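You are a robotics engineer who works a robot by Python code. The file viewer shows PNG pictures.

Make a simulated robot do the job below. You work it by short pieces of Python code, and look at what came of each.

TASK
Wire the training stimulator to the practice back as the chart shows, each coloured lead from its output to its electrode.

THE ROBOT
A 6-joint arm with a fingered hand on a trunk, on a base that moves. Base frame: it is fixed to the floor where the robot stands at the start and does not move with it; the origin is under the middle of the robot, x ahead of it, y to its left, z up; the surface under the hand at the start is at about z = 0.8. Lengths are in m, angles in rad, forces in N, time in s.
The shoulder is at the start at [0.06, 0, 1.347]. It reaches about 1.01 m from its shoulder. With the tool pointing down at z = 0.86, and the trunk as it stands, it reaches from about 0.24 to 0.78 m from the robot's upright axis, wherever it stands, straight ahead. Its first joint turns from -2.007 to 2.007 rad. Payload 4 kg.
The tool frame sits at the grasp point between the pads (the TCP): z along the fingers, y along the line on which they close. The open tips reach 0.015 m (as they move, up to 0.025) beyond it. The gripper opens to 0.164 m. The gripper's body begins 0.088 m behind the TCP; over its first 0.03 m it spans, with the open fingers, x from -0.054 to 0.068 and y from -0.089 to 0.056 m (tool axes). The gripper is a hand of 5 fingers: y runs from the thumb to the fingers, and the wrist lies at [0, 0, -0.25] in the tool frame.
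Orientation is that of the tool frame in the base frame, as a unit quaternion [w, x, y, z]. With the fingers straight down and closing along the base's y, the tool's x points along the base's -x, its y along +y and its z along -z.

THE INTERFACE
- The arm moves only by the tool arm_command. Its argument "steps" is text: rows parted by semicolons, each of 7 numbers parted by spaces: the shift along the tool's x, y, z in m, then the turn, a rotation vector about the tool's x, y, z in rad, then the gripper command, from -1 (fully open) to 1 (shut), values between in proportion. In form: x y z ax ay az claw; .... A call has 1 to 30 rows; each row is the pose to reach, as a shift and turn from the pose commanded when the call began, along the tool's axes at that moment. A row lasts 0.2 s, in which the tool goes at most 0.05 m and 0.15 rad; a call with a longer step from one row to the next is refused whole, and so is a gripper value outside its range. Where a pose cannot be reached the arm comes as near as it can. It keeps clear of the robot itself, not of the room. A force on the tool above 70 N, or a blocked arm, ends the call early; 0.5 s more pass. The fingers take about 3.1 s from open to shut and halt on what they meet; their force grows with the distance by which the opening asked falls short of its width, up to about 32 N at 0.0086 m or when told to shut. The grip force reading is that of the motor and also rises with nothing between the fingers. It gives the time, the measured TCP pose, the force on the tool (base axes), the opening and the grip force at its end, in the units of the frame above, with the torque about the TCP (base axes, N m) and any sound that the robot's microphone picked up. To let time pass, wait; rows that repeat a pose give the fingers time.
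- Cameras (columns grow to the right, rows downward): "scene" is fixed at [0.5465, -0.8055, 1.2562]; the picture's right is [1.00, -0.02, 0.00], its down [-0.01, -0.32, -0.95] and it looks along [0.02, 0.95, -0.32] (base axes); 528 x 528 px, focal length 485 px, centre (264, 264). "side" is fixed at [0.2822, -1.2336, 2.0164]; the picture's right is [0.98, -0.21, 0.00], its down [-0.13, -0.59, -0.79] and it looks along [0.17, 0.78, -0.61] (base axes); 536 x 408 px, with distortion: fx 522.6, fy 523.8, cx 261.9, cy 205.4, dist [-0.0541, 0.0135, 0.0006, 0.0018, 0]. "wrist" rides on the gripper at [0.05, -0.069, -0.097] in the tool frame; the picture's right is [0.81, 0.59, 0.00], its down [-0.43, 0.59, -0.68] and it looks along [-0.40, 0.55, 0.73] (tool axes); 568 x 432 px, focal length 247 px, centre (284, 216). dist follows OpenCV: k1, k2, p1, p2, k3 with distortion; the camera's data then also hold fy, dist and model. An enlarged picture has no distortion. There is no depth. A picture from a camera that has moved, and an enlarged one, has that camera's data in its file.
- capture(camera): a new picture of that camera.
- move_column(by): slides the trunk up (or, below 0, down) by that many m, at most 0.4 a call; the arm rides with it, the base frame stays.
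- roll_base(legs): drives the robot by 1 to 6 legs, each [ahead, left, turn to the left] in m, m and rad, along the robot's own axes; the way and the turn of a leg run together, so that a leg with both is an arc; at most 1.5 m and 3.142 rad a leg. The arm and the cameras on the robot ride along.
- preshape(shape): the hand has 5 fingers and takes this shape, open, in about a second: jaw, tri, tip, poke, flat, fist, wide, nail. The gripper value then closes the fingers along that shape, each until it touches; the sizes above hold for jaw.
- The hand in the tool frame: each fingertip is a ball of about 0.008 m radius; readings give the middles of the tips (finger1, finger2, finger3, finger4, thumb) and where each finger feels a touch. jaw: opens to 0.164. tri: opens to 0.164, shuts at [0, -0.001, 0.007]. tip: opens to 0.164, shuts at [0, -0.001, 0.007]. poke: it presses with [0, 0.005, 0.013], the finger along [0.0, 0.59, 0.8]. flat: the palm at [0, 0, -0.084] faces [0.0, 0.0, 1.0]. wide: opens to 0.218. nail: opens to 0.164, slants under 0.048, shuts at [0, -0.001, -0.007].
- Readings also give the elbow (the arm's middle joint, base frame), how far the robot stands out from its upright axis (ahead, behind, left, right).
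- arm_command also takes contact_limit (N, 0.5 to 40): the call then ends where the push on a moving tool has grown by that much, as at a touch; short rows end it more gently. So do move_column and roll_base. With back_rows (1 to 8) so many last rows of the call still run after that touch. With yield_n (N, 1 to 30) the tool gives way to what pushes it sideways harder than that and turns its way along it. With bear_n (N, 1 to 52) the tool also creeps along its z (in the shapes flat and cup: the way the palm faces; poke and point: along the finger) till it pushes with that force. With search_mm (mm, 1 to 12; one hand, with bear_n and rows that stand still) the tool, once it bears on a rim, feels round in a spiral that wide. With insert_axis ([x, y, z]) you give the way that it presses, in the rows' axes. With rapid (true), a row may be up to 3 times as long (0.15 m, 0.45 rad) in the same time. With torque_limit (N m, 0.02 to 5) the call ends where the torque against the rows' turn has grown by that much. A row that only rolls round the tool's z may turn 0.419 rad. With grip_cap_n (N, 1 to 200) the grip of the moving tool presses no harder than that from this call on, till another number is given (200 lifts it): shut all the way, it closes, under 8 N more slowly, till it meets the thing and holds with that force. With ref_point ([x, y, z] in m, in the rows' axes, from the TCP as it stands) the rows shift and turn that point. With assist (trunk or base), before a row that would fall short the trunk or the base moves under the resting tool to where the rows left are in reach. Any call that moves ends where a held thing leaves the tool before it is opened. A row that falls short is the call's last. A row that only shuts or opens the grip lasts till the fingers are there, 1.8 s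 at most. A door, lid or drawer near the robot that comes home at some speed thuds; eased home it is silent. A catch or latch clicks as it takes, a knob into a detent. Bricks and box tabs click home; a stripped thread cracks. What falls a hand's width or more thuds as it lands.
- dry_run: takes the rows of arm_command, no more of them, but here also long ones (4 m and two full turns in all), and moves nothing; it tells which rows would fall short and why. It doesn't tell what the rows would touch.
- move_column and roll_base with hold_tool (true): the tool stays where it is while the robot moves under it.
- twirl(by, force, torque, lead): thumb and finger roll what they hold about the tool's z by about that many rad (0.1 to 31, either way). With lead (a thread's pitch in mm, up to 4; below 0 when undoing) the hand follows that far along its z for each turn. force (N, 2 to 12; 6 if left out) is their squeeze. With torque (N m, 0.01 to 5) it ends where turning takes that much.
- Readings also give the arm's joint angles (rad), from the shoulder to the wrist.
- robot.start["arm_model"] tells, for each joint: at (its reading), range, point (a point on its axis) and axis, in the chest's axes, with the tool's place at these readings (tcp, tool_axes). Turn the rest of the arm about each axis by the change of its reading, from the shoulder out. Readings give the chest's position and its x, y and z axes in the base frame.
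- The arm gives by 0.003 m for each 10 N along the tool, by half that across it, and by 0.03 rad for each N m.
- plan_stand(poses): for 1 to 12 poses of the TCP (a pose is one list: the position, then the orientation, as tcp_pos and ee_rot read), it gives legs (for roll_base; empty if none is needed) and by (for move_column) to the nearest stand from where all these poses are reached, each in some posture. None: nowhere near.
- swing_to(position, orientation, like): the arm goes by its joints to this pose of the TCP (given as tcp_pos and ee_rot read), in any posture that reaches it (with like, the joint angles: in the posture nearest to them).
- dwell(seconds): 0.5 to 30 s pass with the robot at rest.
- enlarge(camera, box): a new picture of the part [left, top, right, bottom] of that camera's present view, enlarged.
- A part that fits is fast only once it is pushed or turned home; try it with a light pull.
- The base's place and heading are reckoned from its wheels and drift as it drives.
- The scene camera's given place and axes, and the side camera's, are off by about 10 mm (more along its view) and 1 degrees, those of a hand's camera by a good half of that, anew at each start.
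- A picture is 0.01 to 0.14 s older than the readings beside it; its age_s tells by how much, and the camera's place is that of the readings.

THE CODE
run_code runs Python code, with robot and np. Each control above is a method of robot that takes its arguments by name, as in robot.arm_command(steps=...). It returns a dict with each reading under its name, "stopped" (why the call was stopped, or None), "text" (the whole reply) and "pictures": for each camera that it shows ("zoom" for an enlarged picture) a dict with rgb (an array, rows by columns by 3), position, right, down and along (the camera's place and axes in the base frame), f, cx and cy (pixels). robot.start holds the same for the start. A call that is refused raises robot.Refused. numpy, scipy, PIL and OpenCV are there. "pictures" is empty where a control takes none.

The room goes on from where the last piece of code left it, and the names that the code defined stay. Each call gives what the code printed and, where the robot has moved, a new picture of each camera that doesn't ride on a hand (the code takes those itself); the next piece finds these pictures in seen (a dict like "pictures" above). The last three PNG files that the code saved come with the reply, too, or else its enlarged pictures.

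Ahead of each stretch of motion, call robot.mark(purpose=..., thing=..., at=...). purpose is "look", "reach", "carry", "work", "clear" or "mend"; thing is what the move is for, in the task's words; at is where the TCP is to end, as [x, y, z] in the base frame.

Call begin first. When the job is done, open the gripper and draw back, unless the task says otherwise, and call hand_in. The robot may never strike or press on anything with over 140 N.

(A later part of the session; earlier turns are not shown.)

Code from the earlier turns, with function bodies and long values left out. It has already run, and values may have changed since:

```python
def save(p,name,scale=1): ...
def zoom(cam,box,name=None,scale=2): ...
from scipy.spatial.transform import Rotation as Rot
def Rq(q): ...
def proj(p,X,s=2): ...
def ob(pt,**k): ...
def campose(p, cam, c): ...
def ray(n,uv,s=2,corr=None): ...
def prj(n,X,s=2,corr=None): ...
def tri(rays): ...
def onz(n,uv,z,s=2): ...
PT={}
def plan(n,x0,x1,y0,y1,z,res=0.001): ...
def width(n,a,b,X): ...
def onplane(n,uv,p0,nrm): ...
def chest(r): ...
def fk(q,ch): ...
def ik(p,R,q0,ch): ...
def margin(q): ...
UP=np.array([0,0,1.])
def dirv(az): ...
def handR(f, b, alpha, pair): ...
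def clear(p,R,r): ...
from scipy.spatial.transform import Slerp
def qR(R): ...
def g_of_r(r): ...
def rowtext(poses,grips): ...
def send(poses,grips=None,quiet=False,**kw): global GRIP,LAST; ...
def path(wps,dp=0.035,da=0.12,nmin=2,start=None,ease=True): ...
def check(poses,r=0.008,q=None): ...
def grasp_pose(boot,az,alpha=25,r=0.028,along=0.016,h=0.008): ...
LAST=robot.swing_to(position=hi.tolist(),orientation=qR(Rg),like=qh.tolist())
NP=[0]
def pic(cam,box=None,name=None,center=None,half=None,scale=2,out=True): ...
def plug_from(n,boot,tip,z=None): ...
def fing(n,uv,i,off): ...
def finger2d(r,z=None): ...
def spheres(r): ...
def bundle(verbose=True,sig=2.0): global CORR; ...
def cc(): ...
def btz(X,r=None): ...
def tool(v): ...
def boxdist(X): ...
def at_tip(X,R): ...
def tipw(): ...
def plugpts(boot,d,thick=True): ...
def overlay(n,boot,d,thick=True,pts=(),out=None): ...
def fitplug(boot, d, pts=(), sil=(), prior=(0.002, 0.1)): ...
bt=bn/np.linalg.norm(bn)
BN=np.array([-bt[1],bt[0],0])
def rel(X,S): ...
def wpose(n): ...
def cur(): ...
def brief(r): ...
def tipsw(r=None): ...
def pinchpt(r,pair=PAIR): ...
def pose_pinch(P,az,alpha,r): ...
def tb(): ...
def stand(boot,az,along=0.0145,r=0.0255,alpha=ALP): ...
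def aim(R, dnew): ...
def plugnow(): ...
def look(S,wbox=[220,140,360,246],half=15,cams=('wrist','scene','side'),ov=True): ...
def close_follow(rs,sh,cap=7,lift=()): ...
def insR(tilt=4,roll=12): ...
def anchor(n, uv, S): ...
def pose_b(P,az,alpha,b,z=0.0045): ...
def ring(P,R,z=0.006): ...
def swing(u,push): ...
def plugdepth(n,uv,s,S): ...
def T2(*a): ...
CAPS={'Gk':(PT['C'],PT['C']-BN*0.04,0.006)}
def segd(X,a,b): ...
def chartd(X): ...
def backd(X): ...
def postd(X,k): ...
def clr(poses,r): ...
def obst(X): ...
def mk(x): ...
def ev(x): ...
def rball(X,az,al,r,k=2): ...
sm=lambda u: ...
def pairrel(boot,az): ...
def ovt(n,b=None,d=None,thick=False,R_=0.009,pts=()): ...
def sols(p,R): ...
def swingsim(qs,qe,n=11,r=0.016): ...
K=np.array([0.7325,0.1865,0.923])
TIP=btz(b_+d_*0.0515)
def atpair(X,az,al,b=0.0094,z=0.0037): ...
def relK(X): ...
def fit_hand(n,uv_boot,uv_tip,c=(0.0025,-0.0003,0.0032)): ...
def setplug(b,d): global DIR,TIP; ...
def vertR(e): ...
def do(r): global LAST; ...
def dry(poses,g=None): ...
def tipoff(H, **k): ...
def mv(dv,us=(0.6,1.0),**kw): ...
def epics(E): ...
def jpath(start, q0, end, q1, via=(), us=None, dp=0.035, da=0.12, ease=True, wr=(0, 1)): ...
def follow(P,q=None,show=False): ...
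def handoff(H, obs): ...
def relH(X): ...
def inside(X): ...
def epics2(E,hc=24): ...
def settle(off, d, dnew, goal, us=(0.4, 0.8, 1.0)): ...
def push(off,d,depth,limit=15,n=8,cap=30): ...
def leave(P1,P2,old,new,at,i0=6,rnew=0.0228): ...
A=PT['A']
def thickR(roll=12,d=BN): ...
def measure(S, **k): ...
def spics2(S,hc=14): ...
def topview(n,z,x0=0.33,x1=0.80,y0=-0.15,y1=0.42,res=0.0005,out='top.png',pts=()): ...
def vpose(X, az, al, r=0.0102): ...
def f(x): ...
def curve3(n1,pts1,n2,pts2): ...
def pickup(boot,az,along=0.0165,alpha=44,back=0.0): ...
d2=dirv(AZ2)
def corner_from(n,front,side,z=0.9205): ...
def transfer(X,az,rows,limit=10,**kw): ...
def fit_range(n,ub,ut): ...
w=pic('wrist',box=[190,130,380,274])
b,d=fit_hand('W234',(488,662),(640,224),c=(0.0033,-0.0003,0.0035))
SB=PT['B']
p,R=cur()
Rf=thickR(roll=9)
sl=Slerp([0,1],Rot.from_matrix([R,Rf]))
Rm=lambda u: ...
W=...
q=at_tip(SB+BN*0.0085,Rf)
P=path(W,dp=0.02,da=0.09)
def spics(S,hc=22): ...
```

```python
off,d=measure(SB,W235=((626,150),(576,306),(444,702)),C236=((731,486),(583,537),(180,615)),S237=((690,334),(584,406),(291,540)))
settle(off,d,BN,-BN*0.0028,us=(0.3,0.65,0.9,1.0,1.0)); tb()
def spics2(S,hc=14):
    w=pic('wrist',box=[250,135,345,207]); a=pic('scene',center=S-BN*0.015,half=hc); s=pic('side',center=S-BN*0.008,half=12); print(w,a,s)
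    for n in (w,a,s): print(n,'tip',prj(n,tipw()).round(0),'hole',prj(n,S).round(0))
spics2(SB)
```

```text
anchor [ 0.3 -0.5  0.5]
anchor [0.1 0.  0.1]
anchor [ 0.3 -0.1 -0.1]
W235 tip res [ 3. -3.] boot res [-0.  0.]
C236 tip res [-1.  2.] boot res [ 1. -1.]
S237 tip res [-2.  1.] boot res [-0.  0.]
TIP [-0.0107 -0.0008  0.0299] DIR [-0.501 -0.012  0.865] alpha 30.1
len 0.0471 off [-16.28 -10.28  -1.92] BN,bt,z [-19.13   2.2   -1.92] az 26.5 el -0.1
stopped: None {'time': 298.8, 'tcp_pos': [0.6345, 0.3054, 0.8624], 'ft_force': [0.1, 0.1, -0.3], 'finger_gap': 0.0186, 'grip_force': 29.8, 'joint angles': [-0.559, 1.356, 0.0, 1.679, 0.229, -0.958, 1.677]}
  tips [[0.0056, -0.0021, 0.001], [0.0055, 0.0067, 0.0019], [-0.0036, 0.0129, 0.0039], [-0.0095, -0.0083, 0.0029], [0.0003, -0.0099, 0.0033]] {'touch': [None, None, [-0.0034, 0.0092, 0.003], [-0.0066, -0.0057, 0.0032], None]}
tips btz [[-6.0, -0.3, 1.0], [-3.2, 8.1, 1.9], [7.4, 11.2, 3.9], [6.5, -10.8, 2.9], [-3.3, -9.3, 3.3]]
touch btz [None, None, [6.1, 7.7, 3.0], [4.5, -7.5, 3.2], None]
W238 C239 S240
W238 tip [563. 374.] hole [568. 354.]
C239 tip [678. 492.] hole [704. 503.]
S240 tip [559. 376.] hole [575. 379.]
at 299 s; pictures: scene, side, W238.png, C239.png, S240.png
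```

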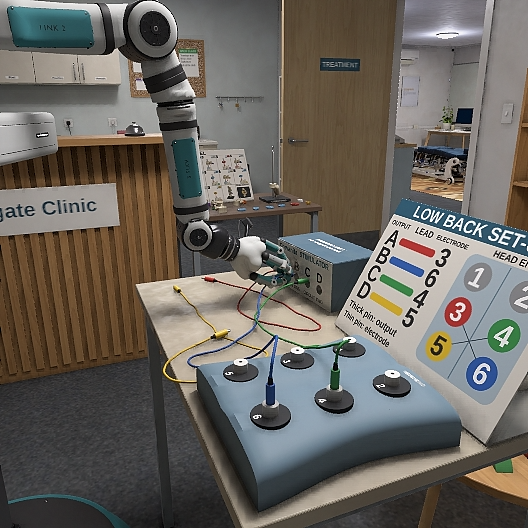

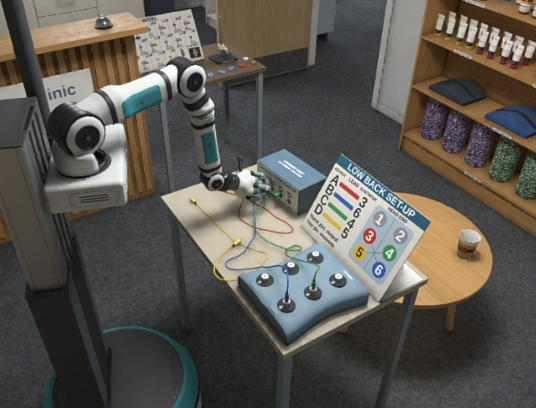

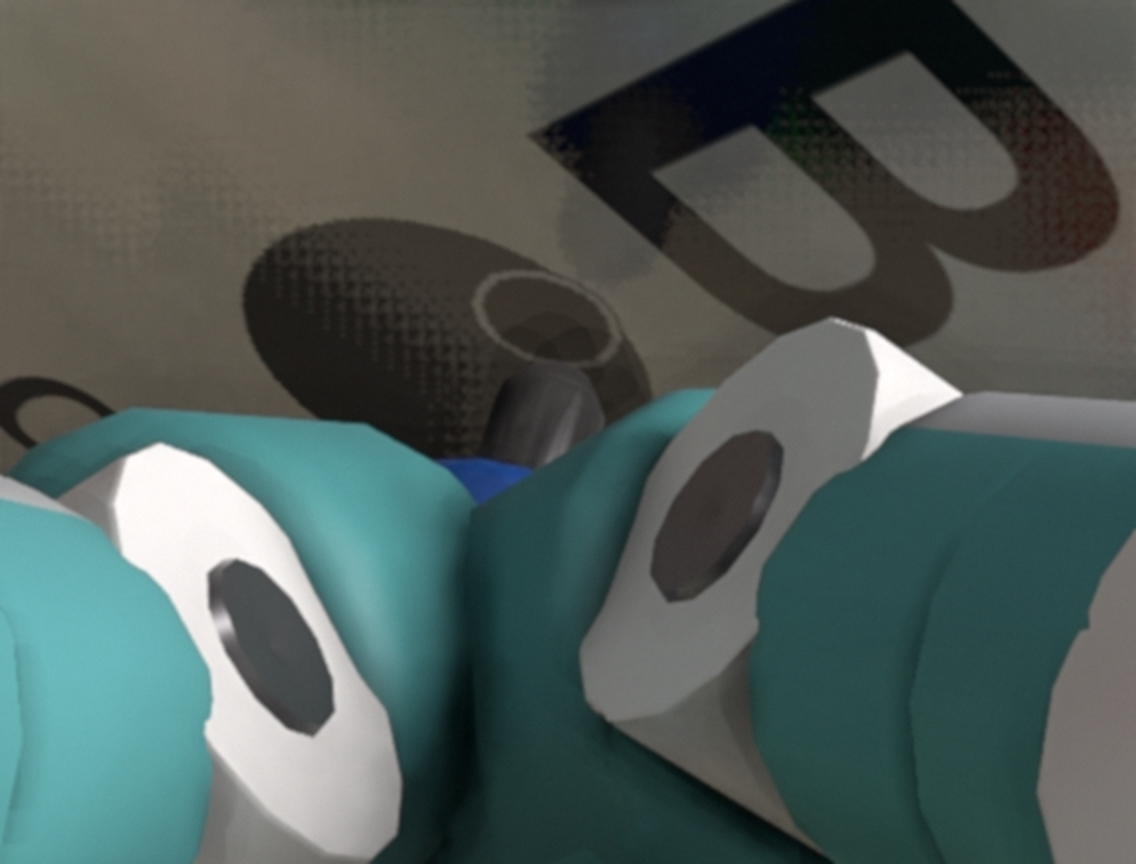

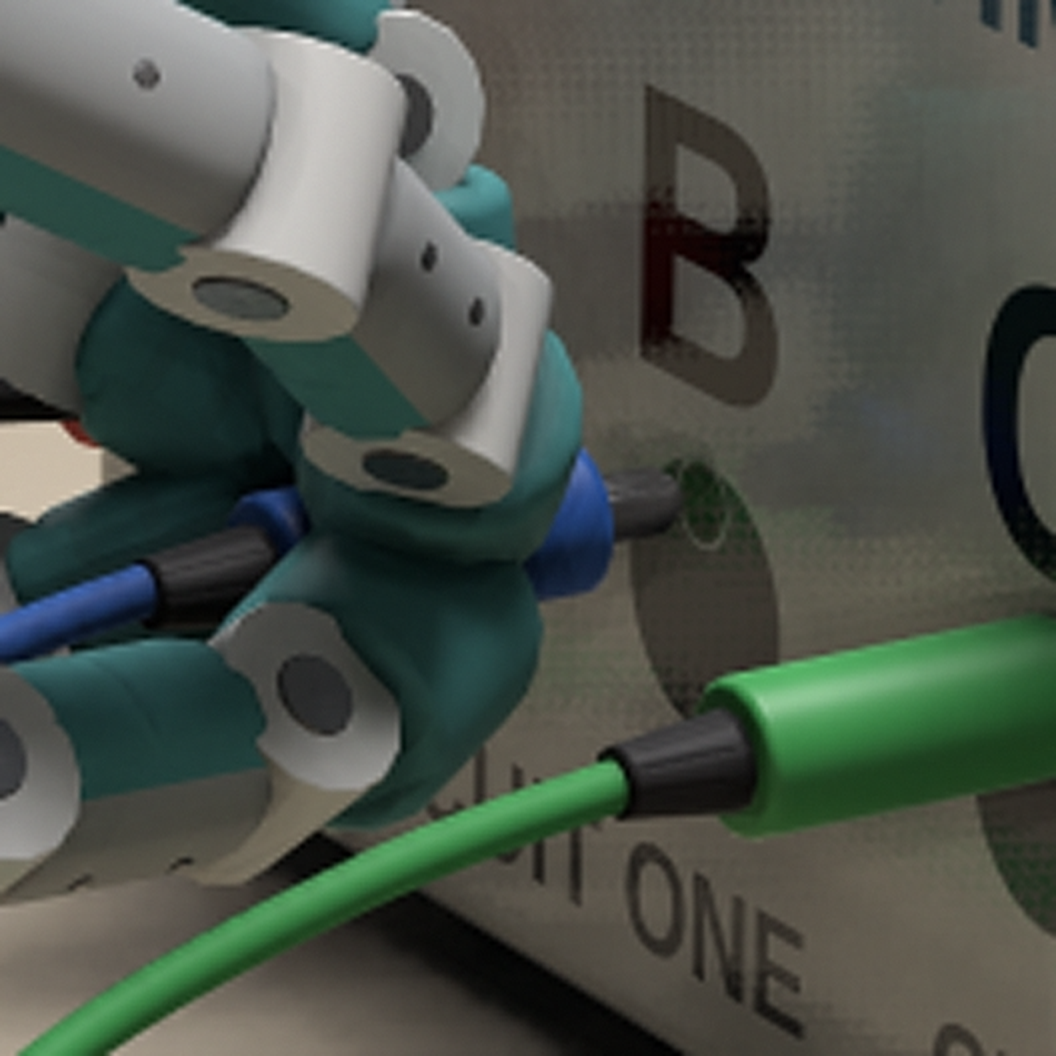

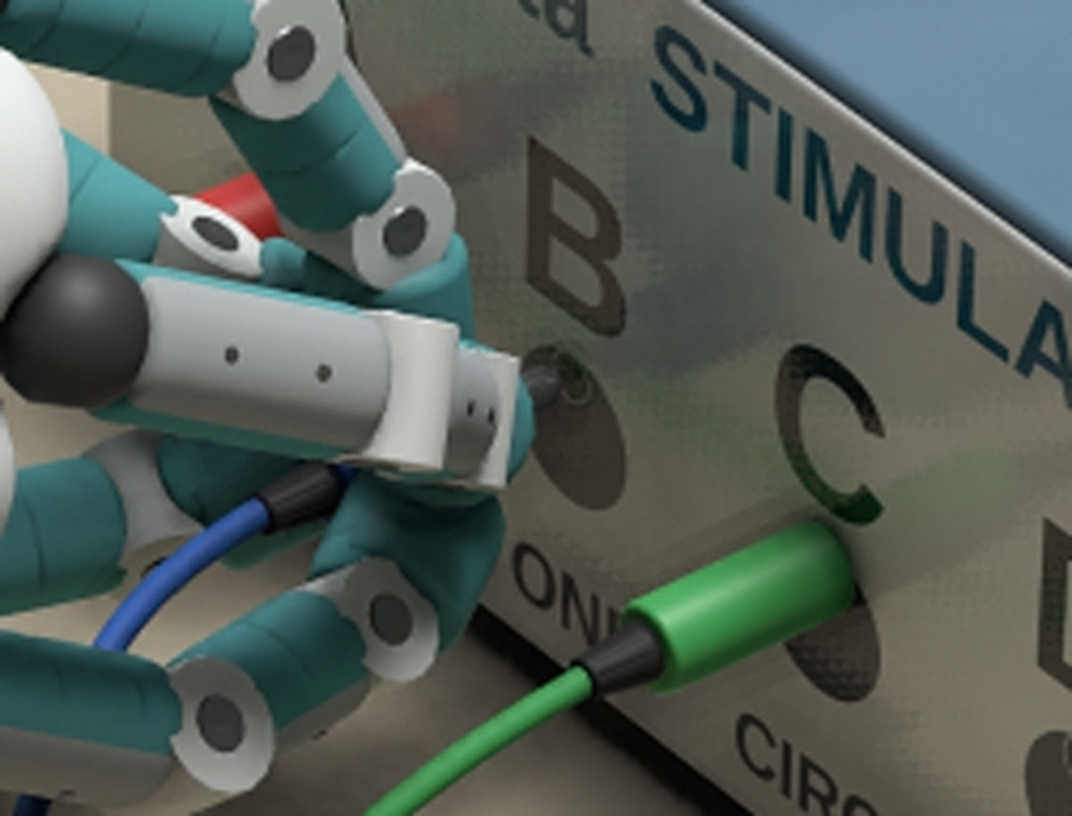

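```python
off=tipoff(SB,W238=((546,318),(556,380)),C239=((703,505),(680,499)),S240=((573,379),(559,380)))
print('BN,bt,z',(np.array([off@BN,off@bt,off[2]])*1e3).round(2))
robot.mark(purpose='work',thing='blue lead, thick plug into output B',at=(cur()[0]-off+BN*0.0085).round(3).tolist())
lat=off-BN*(off@BN)
mv(-lat+BN*(-0.0005-off@BN),us=(0.7,1.0,1.0)); spics2(SB)
```

```text
anchor [-0.2 -2.   0.2]
anchor [0.1 0.  0.2]
anchor [ 0.2 -0.  -0. ]
tip-hole [-2.32 -2.25  1.33] [('W238', [5.0, -8.0]), ('C239', [-4.0, -0.0]), ('S240', [0.0, 3.0])]
BN,bt,z [-3.07  1.02  1.33]
stopped: None {'time': 299.5, 'tcp_pos': [0.637, 0.3084, 0.8608], 'ft_force': [-0.2, -1.0, 0.4], 'finger_gap': 0.0186, 'grip_force': 30.3, 'joint angles': [-0.56, 1.363, 0.0, 1.665, 0.23, -0.951, 1.676]}
  tips [[0.0056, -0.0021, 0.001], [0.0055, 0.0067, 0.0019], [-0.0036, 0.0129, 0.0039], [-0.0095, -0.0083, 0.0029], [0.0003, -0.0099, 0.0033]] {'touch': [None, None, [-0.0029, 0.0092, 0.0035], [-0.0074, -0.0061, 0.0033], None]}
W241 C242 S243
W241 tip [563. 374.] hole [549. 426.]
C242 tip [724. 484.] hole [704. 503.]
S243 tip [585. 364.] hole [575. 379.]
at 300 s; pictures: scene, side, W241.png, C242.png, S243.png
```

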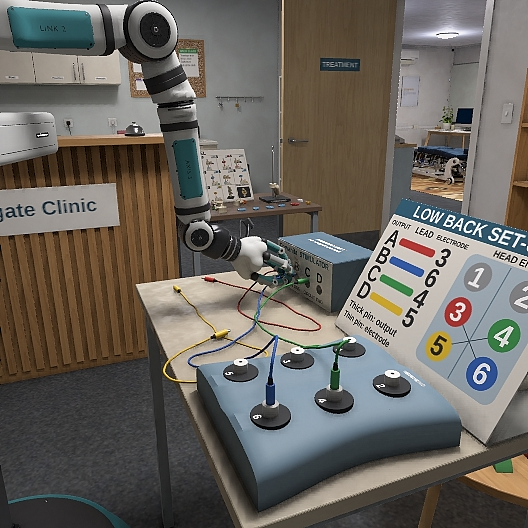

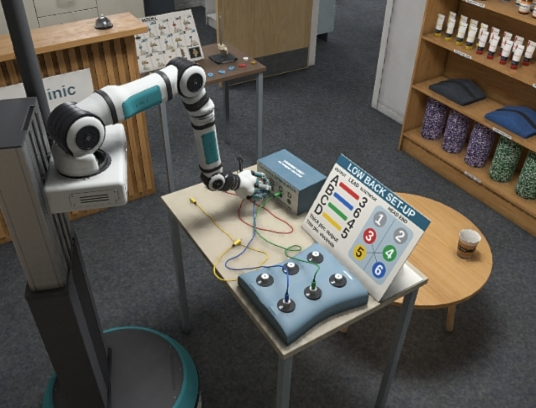

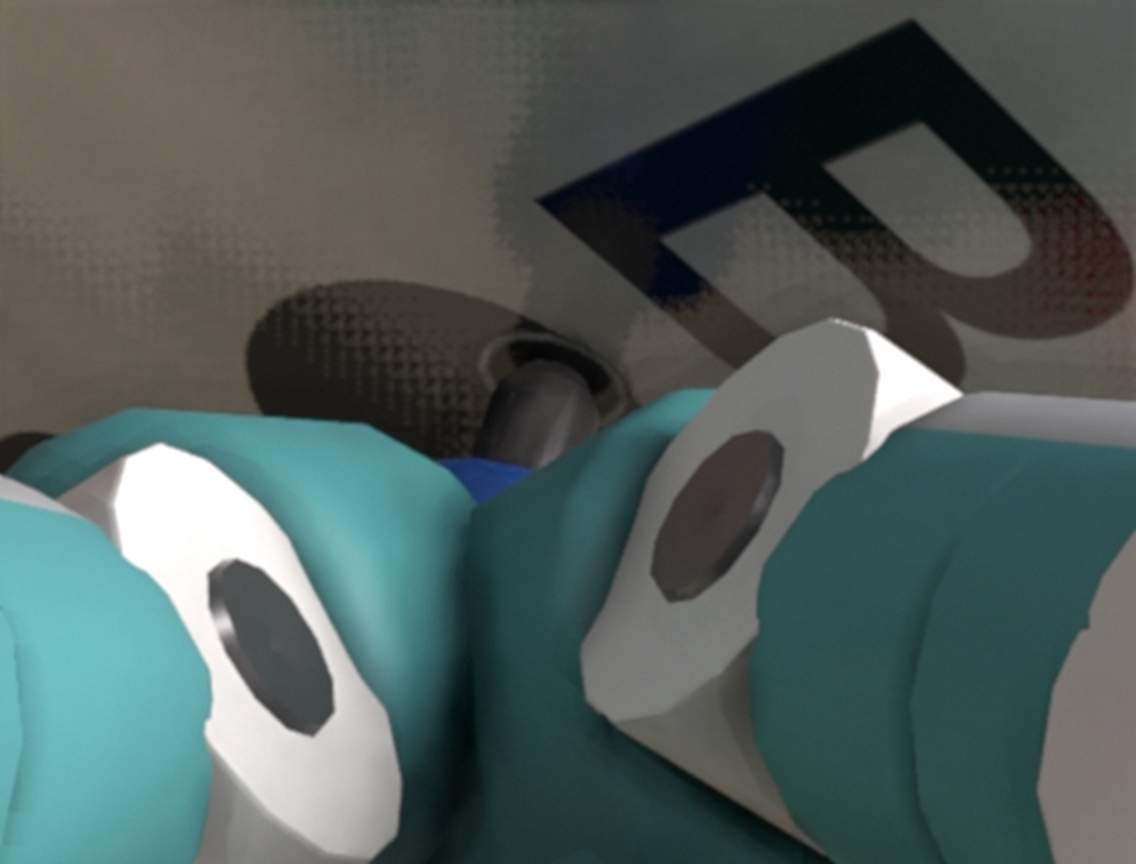

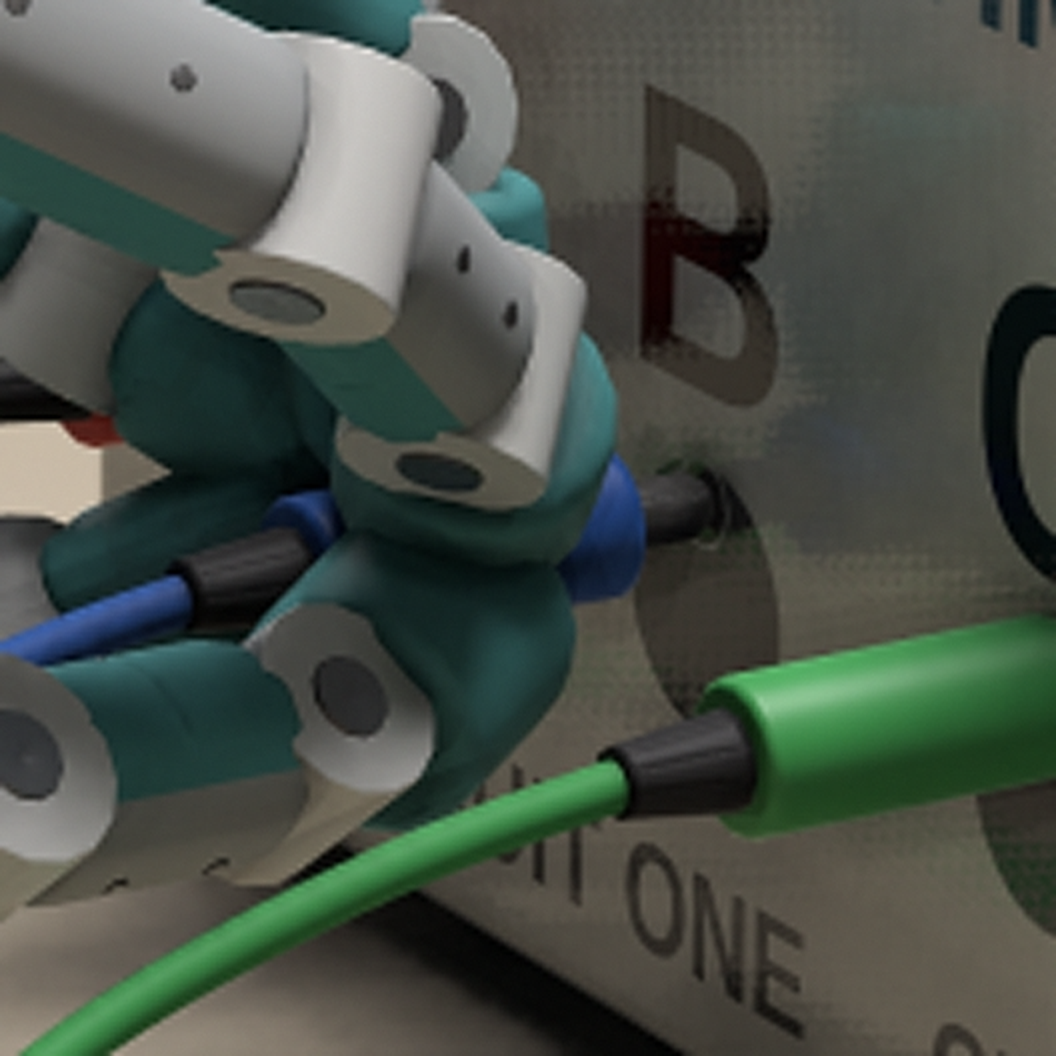

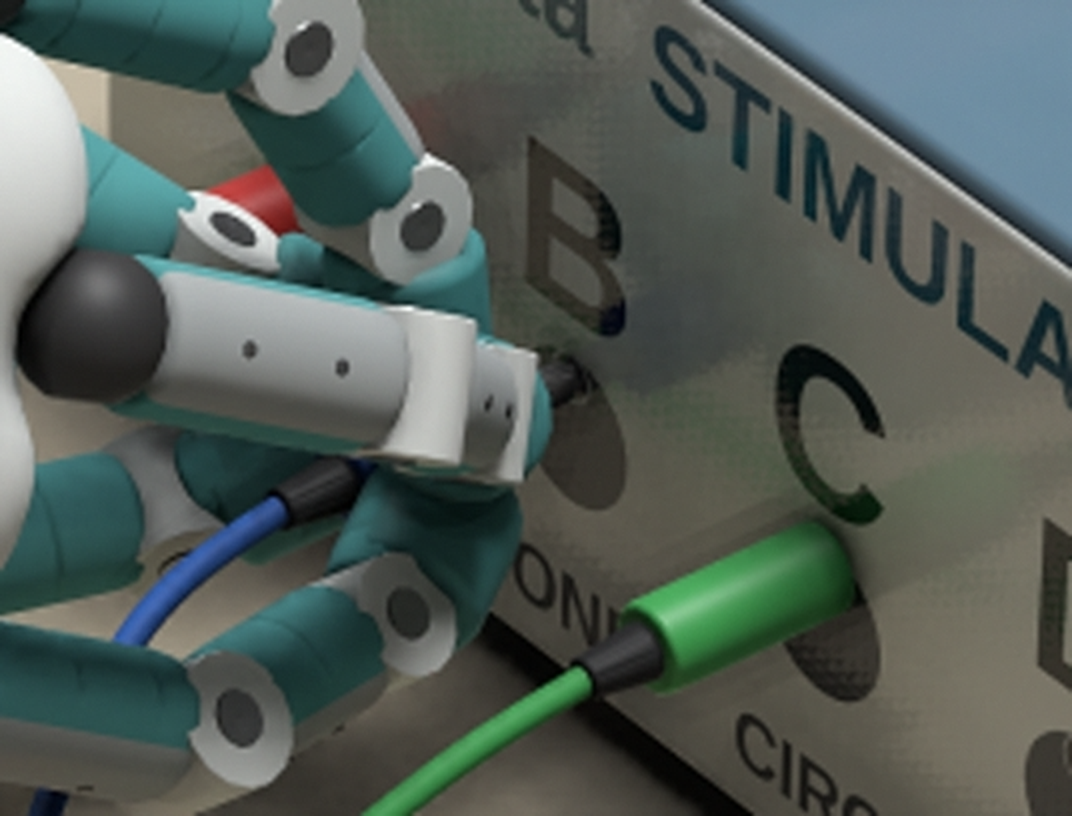

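```python
push(np.zeros(3),BN,0.0165,limit=14); print(LAST.get('heard'))
print(pic('scene',center=SB-BN*0.015,half=14),pic('wrist',box=[200,105,390,249]))
```

```text
stopped: None {'time': 301.5, 'tcp_pos': [0.6464, 0.312, 0.8598], 'ft_force': [-9.5, -5.1, 3.3], 'finger_gap': 0.0187, 'grip_force': 29.8, 'joint angles': [-0.559, 1.37, 0.0, 1.63, 0.237, -0.918, 1.665]}
  tips [[0.0056, -0.0021, 0.001], [0.0038, 0.007, 0.0023], [-0.0036, 0.0129, 0.0039], [-0.0095, -0.0083, 0.0029], [0.0002, -0.0087, 0.003]] {'touch': [None, None, [-0.0029, 0.0088, 0.0039], [-0.0069, -0.0045, 0.0028], None], 'heard': 'snap'}
tips btz [[-6.0, -0.3, 1.0], [-1.5, 7.8, 2.3], [7.4, 11.2, 3.9], [6.5, -10.8, 2.9], [-2.9, -8.2, 3.0]]
touch btz [None, None, [5.5, 7.5, 3.9], [5.2, -6.4, 2.8], None]
snap
C244 W245
at 302 s; pictures: scene, side, C244.png, W245.png
```

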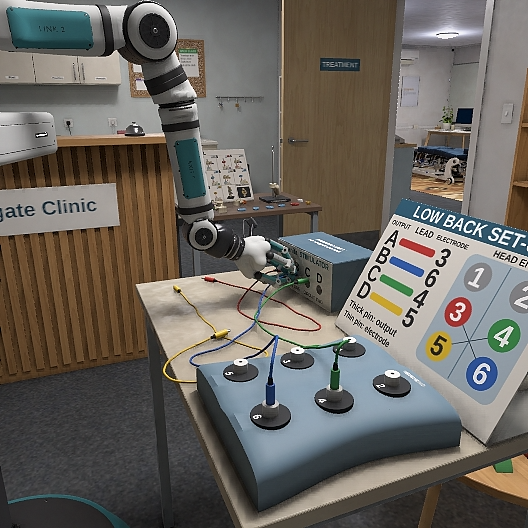

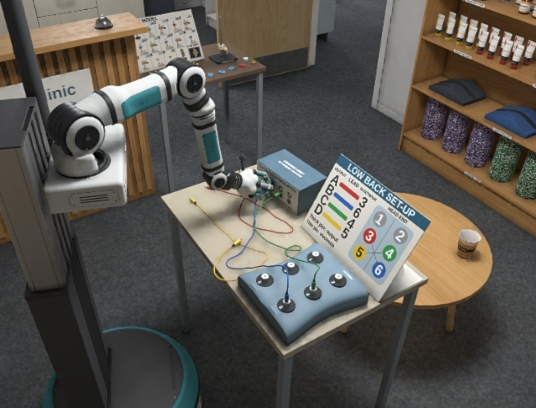

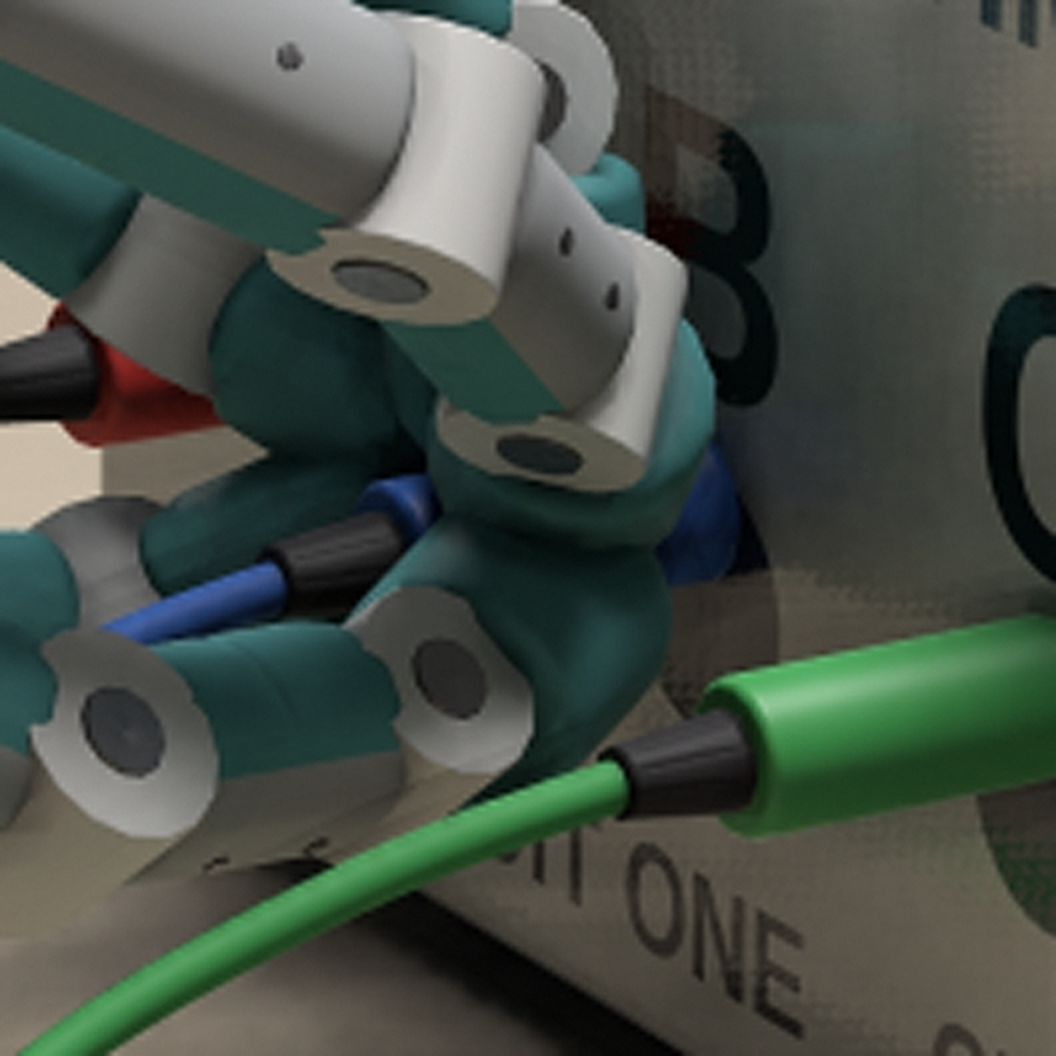

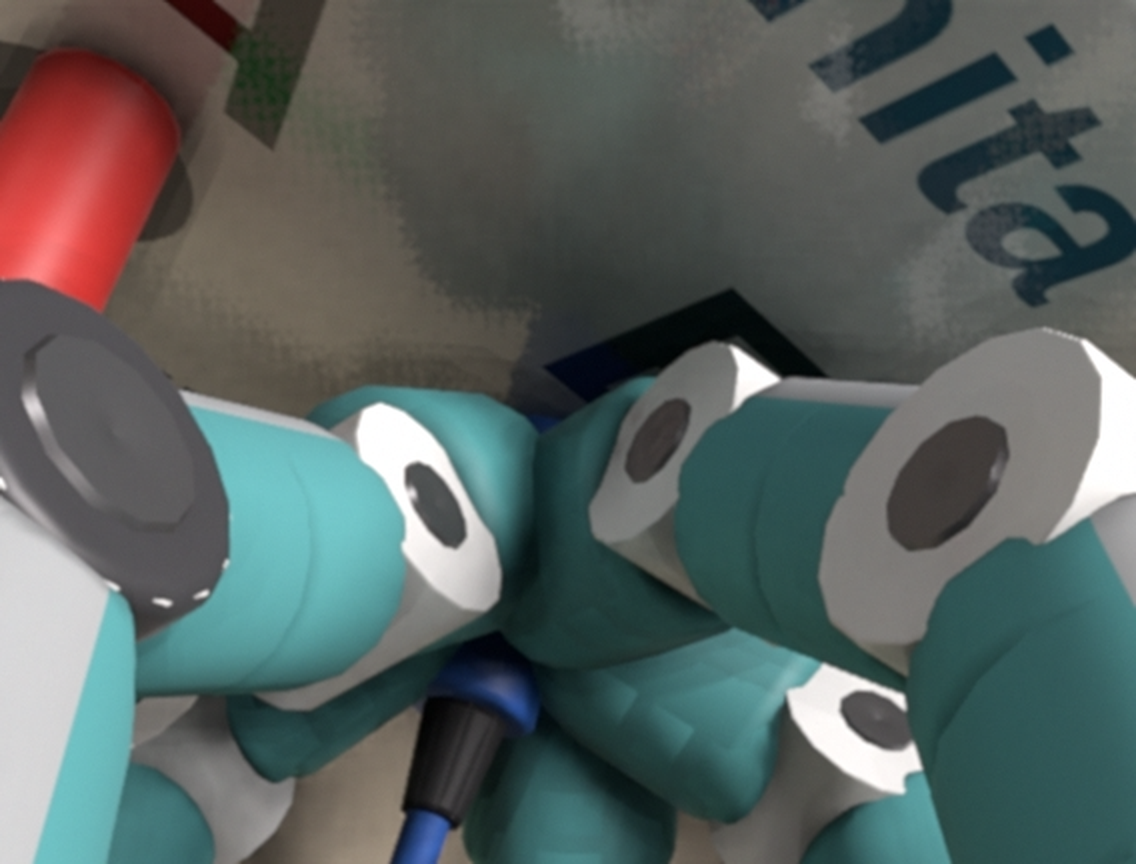

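```python
mv(-BN*0.0082,us=(0.4,0.8,1,1,1)); print(np.array(LAST['mean force'])@BN,LAST.get('heard'))
CAPS['Bk']=(SB,SB-BN*0.04,0.006)
print(pic('scene',center=SB-BN*0.015,half=14),pic('side',center=np.array([0.55,0.10,0.81]),half=76),pic('scene',center=np.array([0.49,0.09,0.81]),half=26))
n='S%d'%(NP[0]-1); topview(n,0.802,x0=0.33,x1=0.80,y0=-0.15,y1=0.40,pts=[PT['e%d'%i] for i in (1,3,5)]+[PT[k] for k in 'BCD']+[K])
```

```text
stopped: None {'time': 302.6, 'tcp_pos': [0.6455, 0.3115, 0.8606], 'ft_force': [4.3, 0.2, -0.4], 'finger_gap': 0.0186, 'grip_force': 30.4, 'joint angles': [-0.559, 1.368, 0.0, 1.639, 0.234, -0.934, 1.67]}
  tips [[0.0056, -0.0021, 0.001], [0.0038, 0.007, 0.0023], [-0.0036, 0.0129, 0.0039], [-0.0095, -0.0083, 0.0029], [-0.0001, -0.0099, 0.0037]] {'mean force': [3.3, 0.38, 0.1], 'touch': [None, None, [-0.0032, 0.0085, 0.0036], [-0.0074, -0.006, 0.0023], None]}
3.138268852541123 None
C246 S247 C248
at 303 s; pictures: scene, side, S247.png, C248.png, top.png
```

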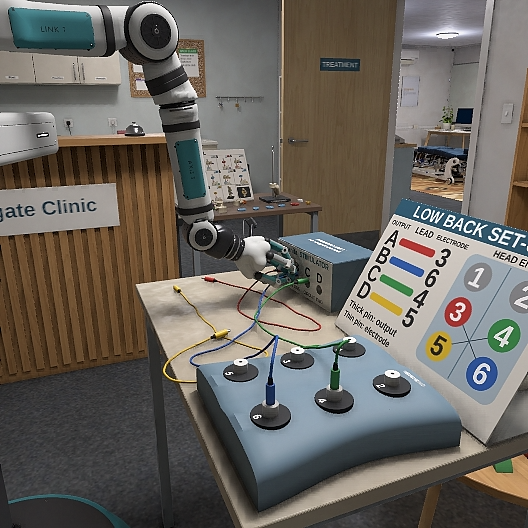

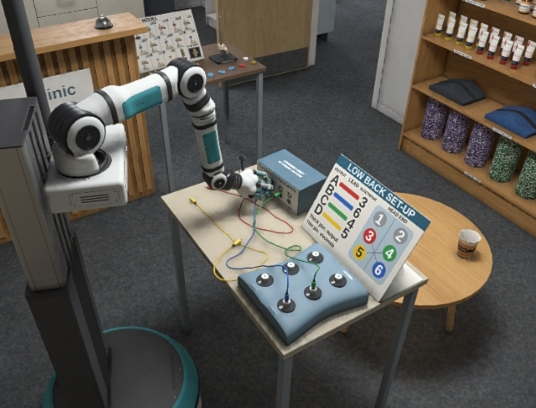

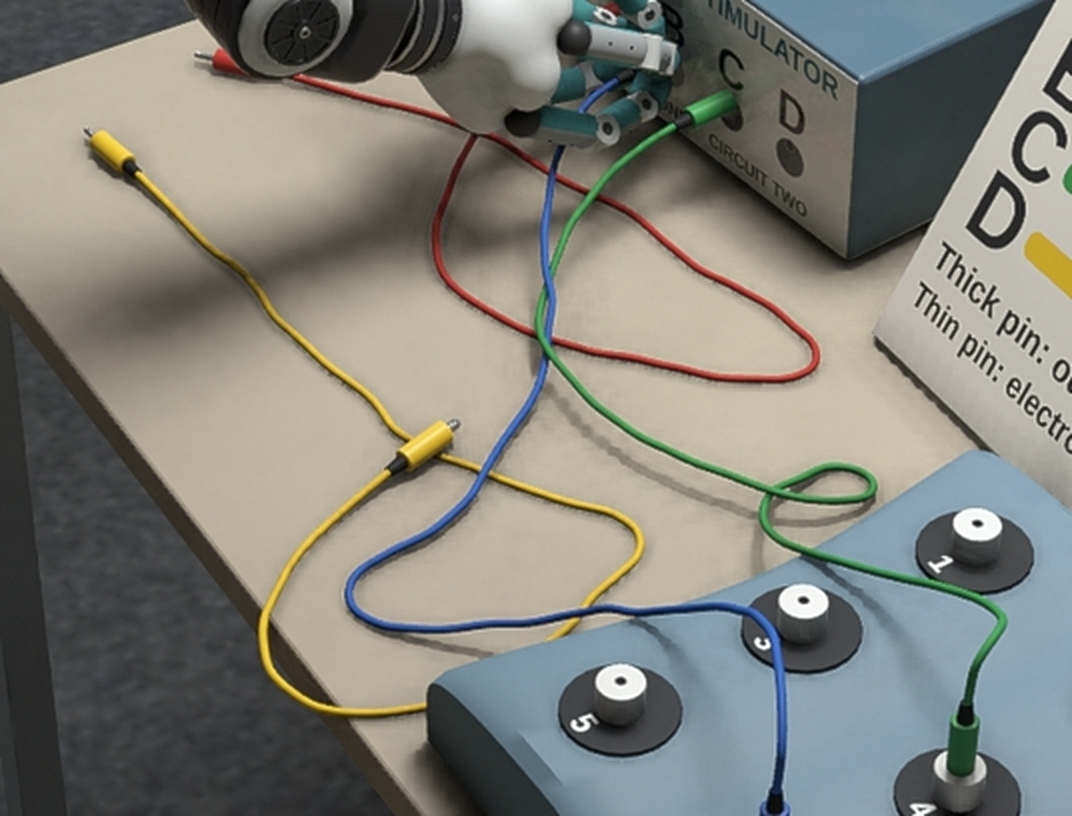

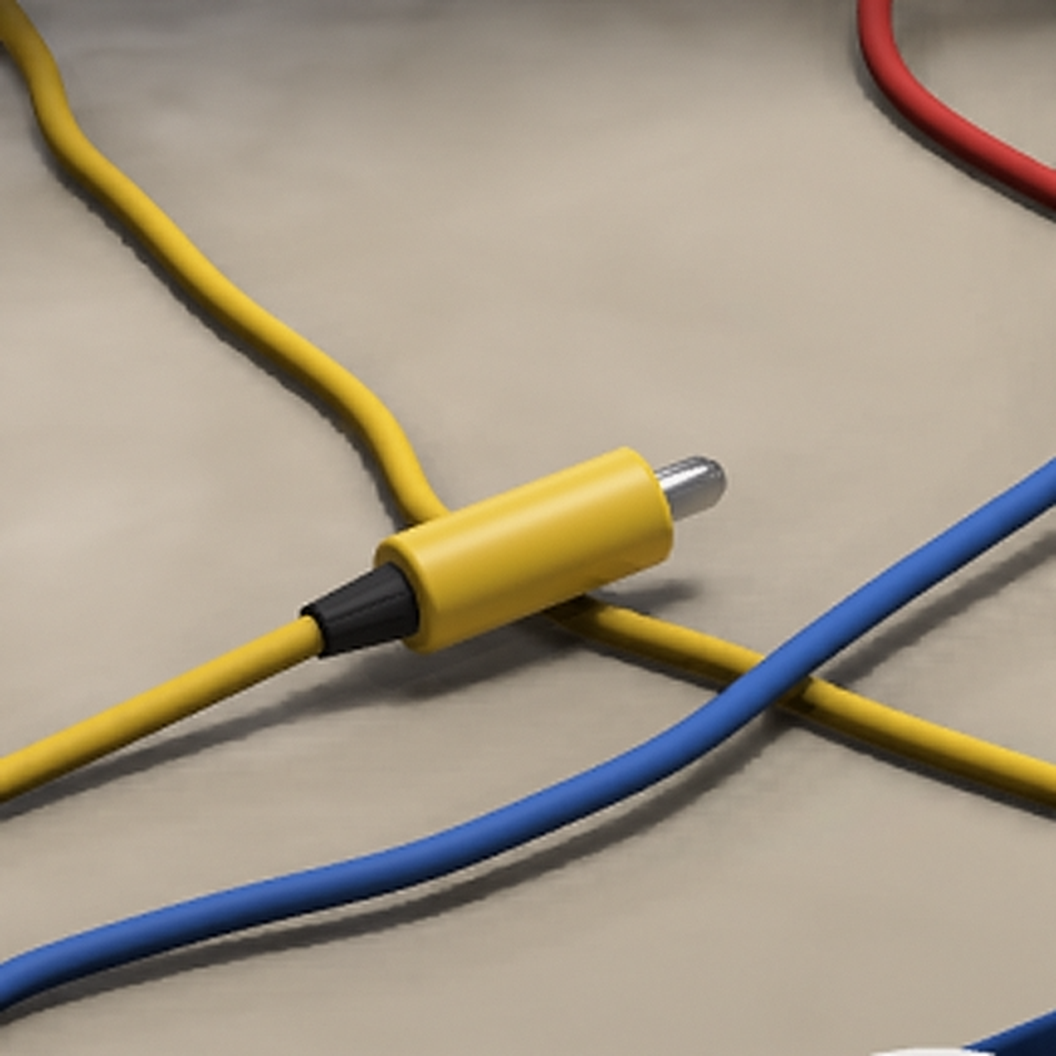

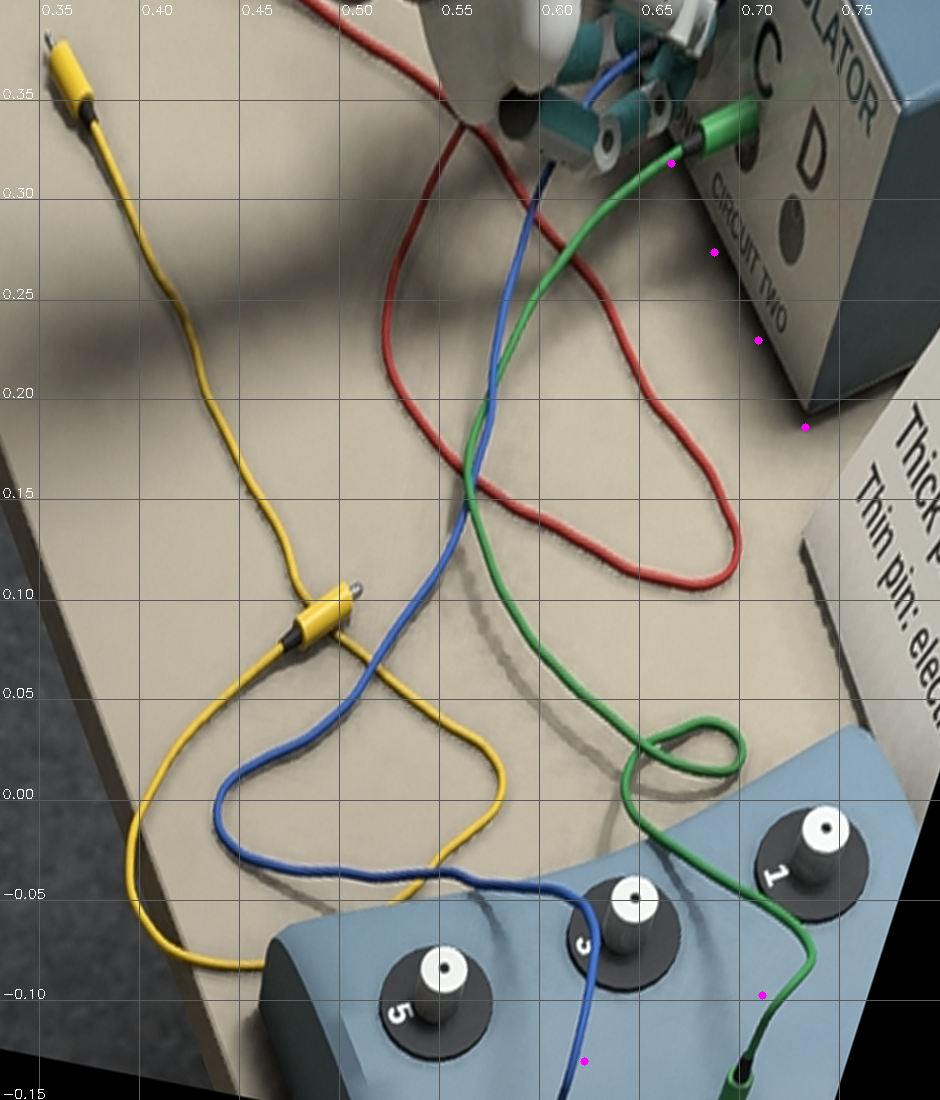

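```python
by=T2(('C248',(313,631)),('S247',(393,468))); ty=T2(('C248',(724,477)),('S247',(458,423))); d=ty-by; print(by,ty,np.linalg.norm(d),np.degrees(np.arctan2(d[1],d[0])),np.degrees(np.arcsin(d[2]/np.linalg.norm(d))))
by,azy,L=plug_from('S247',(393,468),(458,423)); print(by,azy,L)
by=T2(('C248',(313,631)),('S247',(393,468))); azy=np.degrees(np.arctan2(d[1],d[0]))
p,R=cur()
P1=[(p-BN*x+UP*h,R) for x,h in [(0,0),(0.004,0),(0.012,0.003),(0.023,0.012),(0.033,0.028)]]
r1=[0.017,0.022,0.025,0.026,0.026]
q0=follow(P1); clr(P1,r1)
p2,Rg=stand(by,azy,along=0.015,r=0.0228,alpha=50); hv=(p2+UP*0.019,Rg); print([q.round(2) for q in sols(*hv)])
sl=Slerp([0,1],Rot.from_matrix([R,Rg])); Rm=lambda u: sl(u).as_matrix()
P2=path([(np.array([0.585,0.255,0.905]),Rm(0.25)),(np.array([0.52,0.14,0.885]),Rm(0.75)),hv],start=P1[-1],dp=0.035)
follow(P2,q0,show=True); clr(P2,0.026)
```

```text
[0.47055498 0.06958124 0.80968621] [0.50863029 0.0946258  0.81228208] 0.04564753605573729 33.335470724460734 3.2600381383093495
[0.47250633 0.07483438 0.806     ] 35.648114012716135 0.04540564454707349
rows 5 margin 0.43 step 0.07 [-0.58  1.28  0.    1.79  0.24 -0.99  1.68]
{'box': (np.float64(0.6), 0), 'table': (np.float64(25.1), 1), 'Gk': (np.float64(15.2), 0), 'Rk': (np.float64(3.5), 1), 'g0': (np.float64(8.1), 1), 'g1': (np.float64(8.4), 2), 'rc': (np.float64(7.5), 1), 'Bk': (np.float64(-2.5), 0)}
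[array([ 0.  ,  1.2 ,  0.  ,  2.16, -0.47, -0.88,  1.73]), array([ 0.  ,  1.2 ,  0.  ,  2.16,  2.67,  0.88, -1.41])]
[0.605 0.283 0.896] [-0.55  1.23  0.    1.86  0.2  -0.98  1.7 ]
[0.587 0.257 0.905] [-0.5   1.17  0.    1.97  0.12 -0.96  1.73]
[0.565 0.222 0.903] [-0.42  1.13  0.    2.06  0.   -0.96  1.75]
[0.544 0.185 0.897] [-0.33  1.12  0.    2.13 -0.12 -0.96  1.76]
[0.525 0.149 0.888] [-0.22  1.12  0.    2.17 -0.24 -0.94  1.76]
[0.507 0.116 0.873] [-0.11  1.14  0.    2.19 -0.36 -0.92  1.75]
[0.497 0.094 0.855] [-0.04  1.17  0.    2.17 -0.44 -0.89  1.74]
[0.491 0.083 0.845] [ 0.    1.2   0.    2.16 -0.47 -0.88  1.73]
rows 8 margin 0.38 step 0.12 [ 0.    1.2   0.    2.16 -0.47 -0.88  1.73]
{'table': (np.float64(19.3), 7), 'g0': (np.float64(29.4), 0), 'g1': (np.float64(29.5), 0), 'Bk': (np.float64(28.0), 0)}
at 303 s; pictures: none, as the robot has not moved
```

```python
def leave2(P1,r1,P2,old,new,at_,rnew=0.0228,i0=2):
    robot.mark(purpose='clear',thing=old,at=P1[-1][0].round(3).tolist())
    send(P1,[g_of_r(r) for r in r1],grip_cap_n=200)
    if LAST['stopped']: return
    robot.mark(purpose='reach',thing=new,at=np.round(at_,3).tolist())
    rs=np.interp(np.arange(len(P2)),[i0,i0+2],[r1[-1],rnew]); send(P2,[g_of_r(r) for r in rs])
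leave2(P1,r1,P2,'blue lead, thick plug','yellow lead, thick plug',p2)
n=pic('wrist',box=[190,140,380,284]); d=dirv(azy); overlay(n,by,d); print(n,prj(n,by),prj(n,by+d*0.0465)); pairrel(by,azy)
print(pic('scene',center=SB-BN*0.02,half=30))
```

```text
stopped: None {'time': 304.1, 'tcp_pos': [0.6147, 0.298, 0.8875], 'ft_force': [-0.6, -0.4, 0.2], 'finger_gap': 0.0365, 'grip_force': 0.0, 'joint angles': [-0.569, 1.274, 0.0, 1.806, 0.232, -1.0, 1.689]}
  tips [[0.0238, -0.0078, 0.0058], [0.015, 0.021, 0.0069], [-0.015, 0.0204, 0.0065], [-0.0241, -0.0081, 0.0059], [-0.0001, -0.0255, 0.0059]] {}
stopped: None {'time': 306.9, 'tcp_pos': [0.4899, 0.0846, 0.8441], 'ft_force': [0.4, -0.2, -0.5], 'finger_gap': 0.0286, 'grip_force': 0.1, 'joint angles': [0.01, 1.199, 0.0, 2.162, -0.476, -0.897, 1.726]}
  tips [[0.0212, -0.0065, 0.0074], [0.0128, 0.018, 0.0067], [-0.0127, 0.018, 0.0073], [-0.0227, -0.0061, 0.0067], [0.0005, -0.0228, 0.007]] {}
W249 [372.78815312 610.9292182 ] [567.97511559 232.36154822]
ball 3 along 16.2 right 10.4 z 27.5
ball 4 along 14.3 right -15.6 z 26.6
C250
at 307 s; pictures: scene, side, W249.png, W249_o.png, C250.png
```

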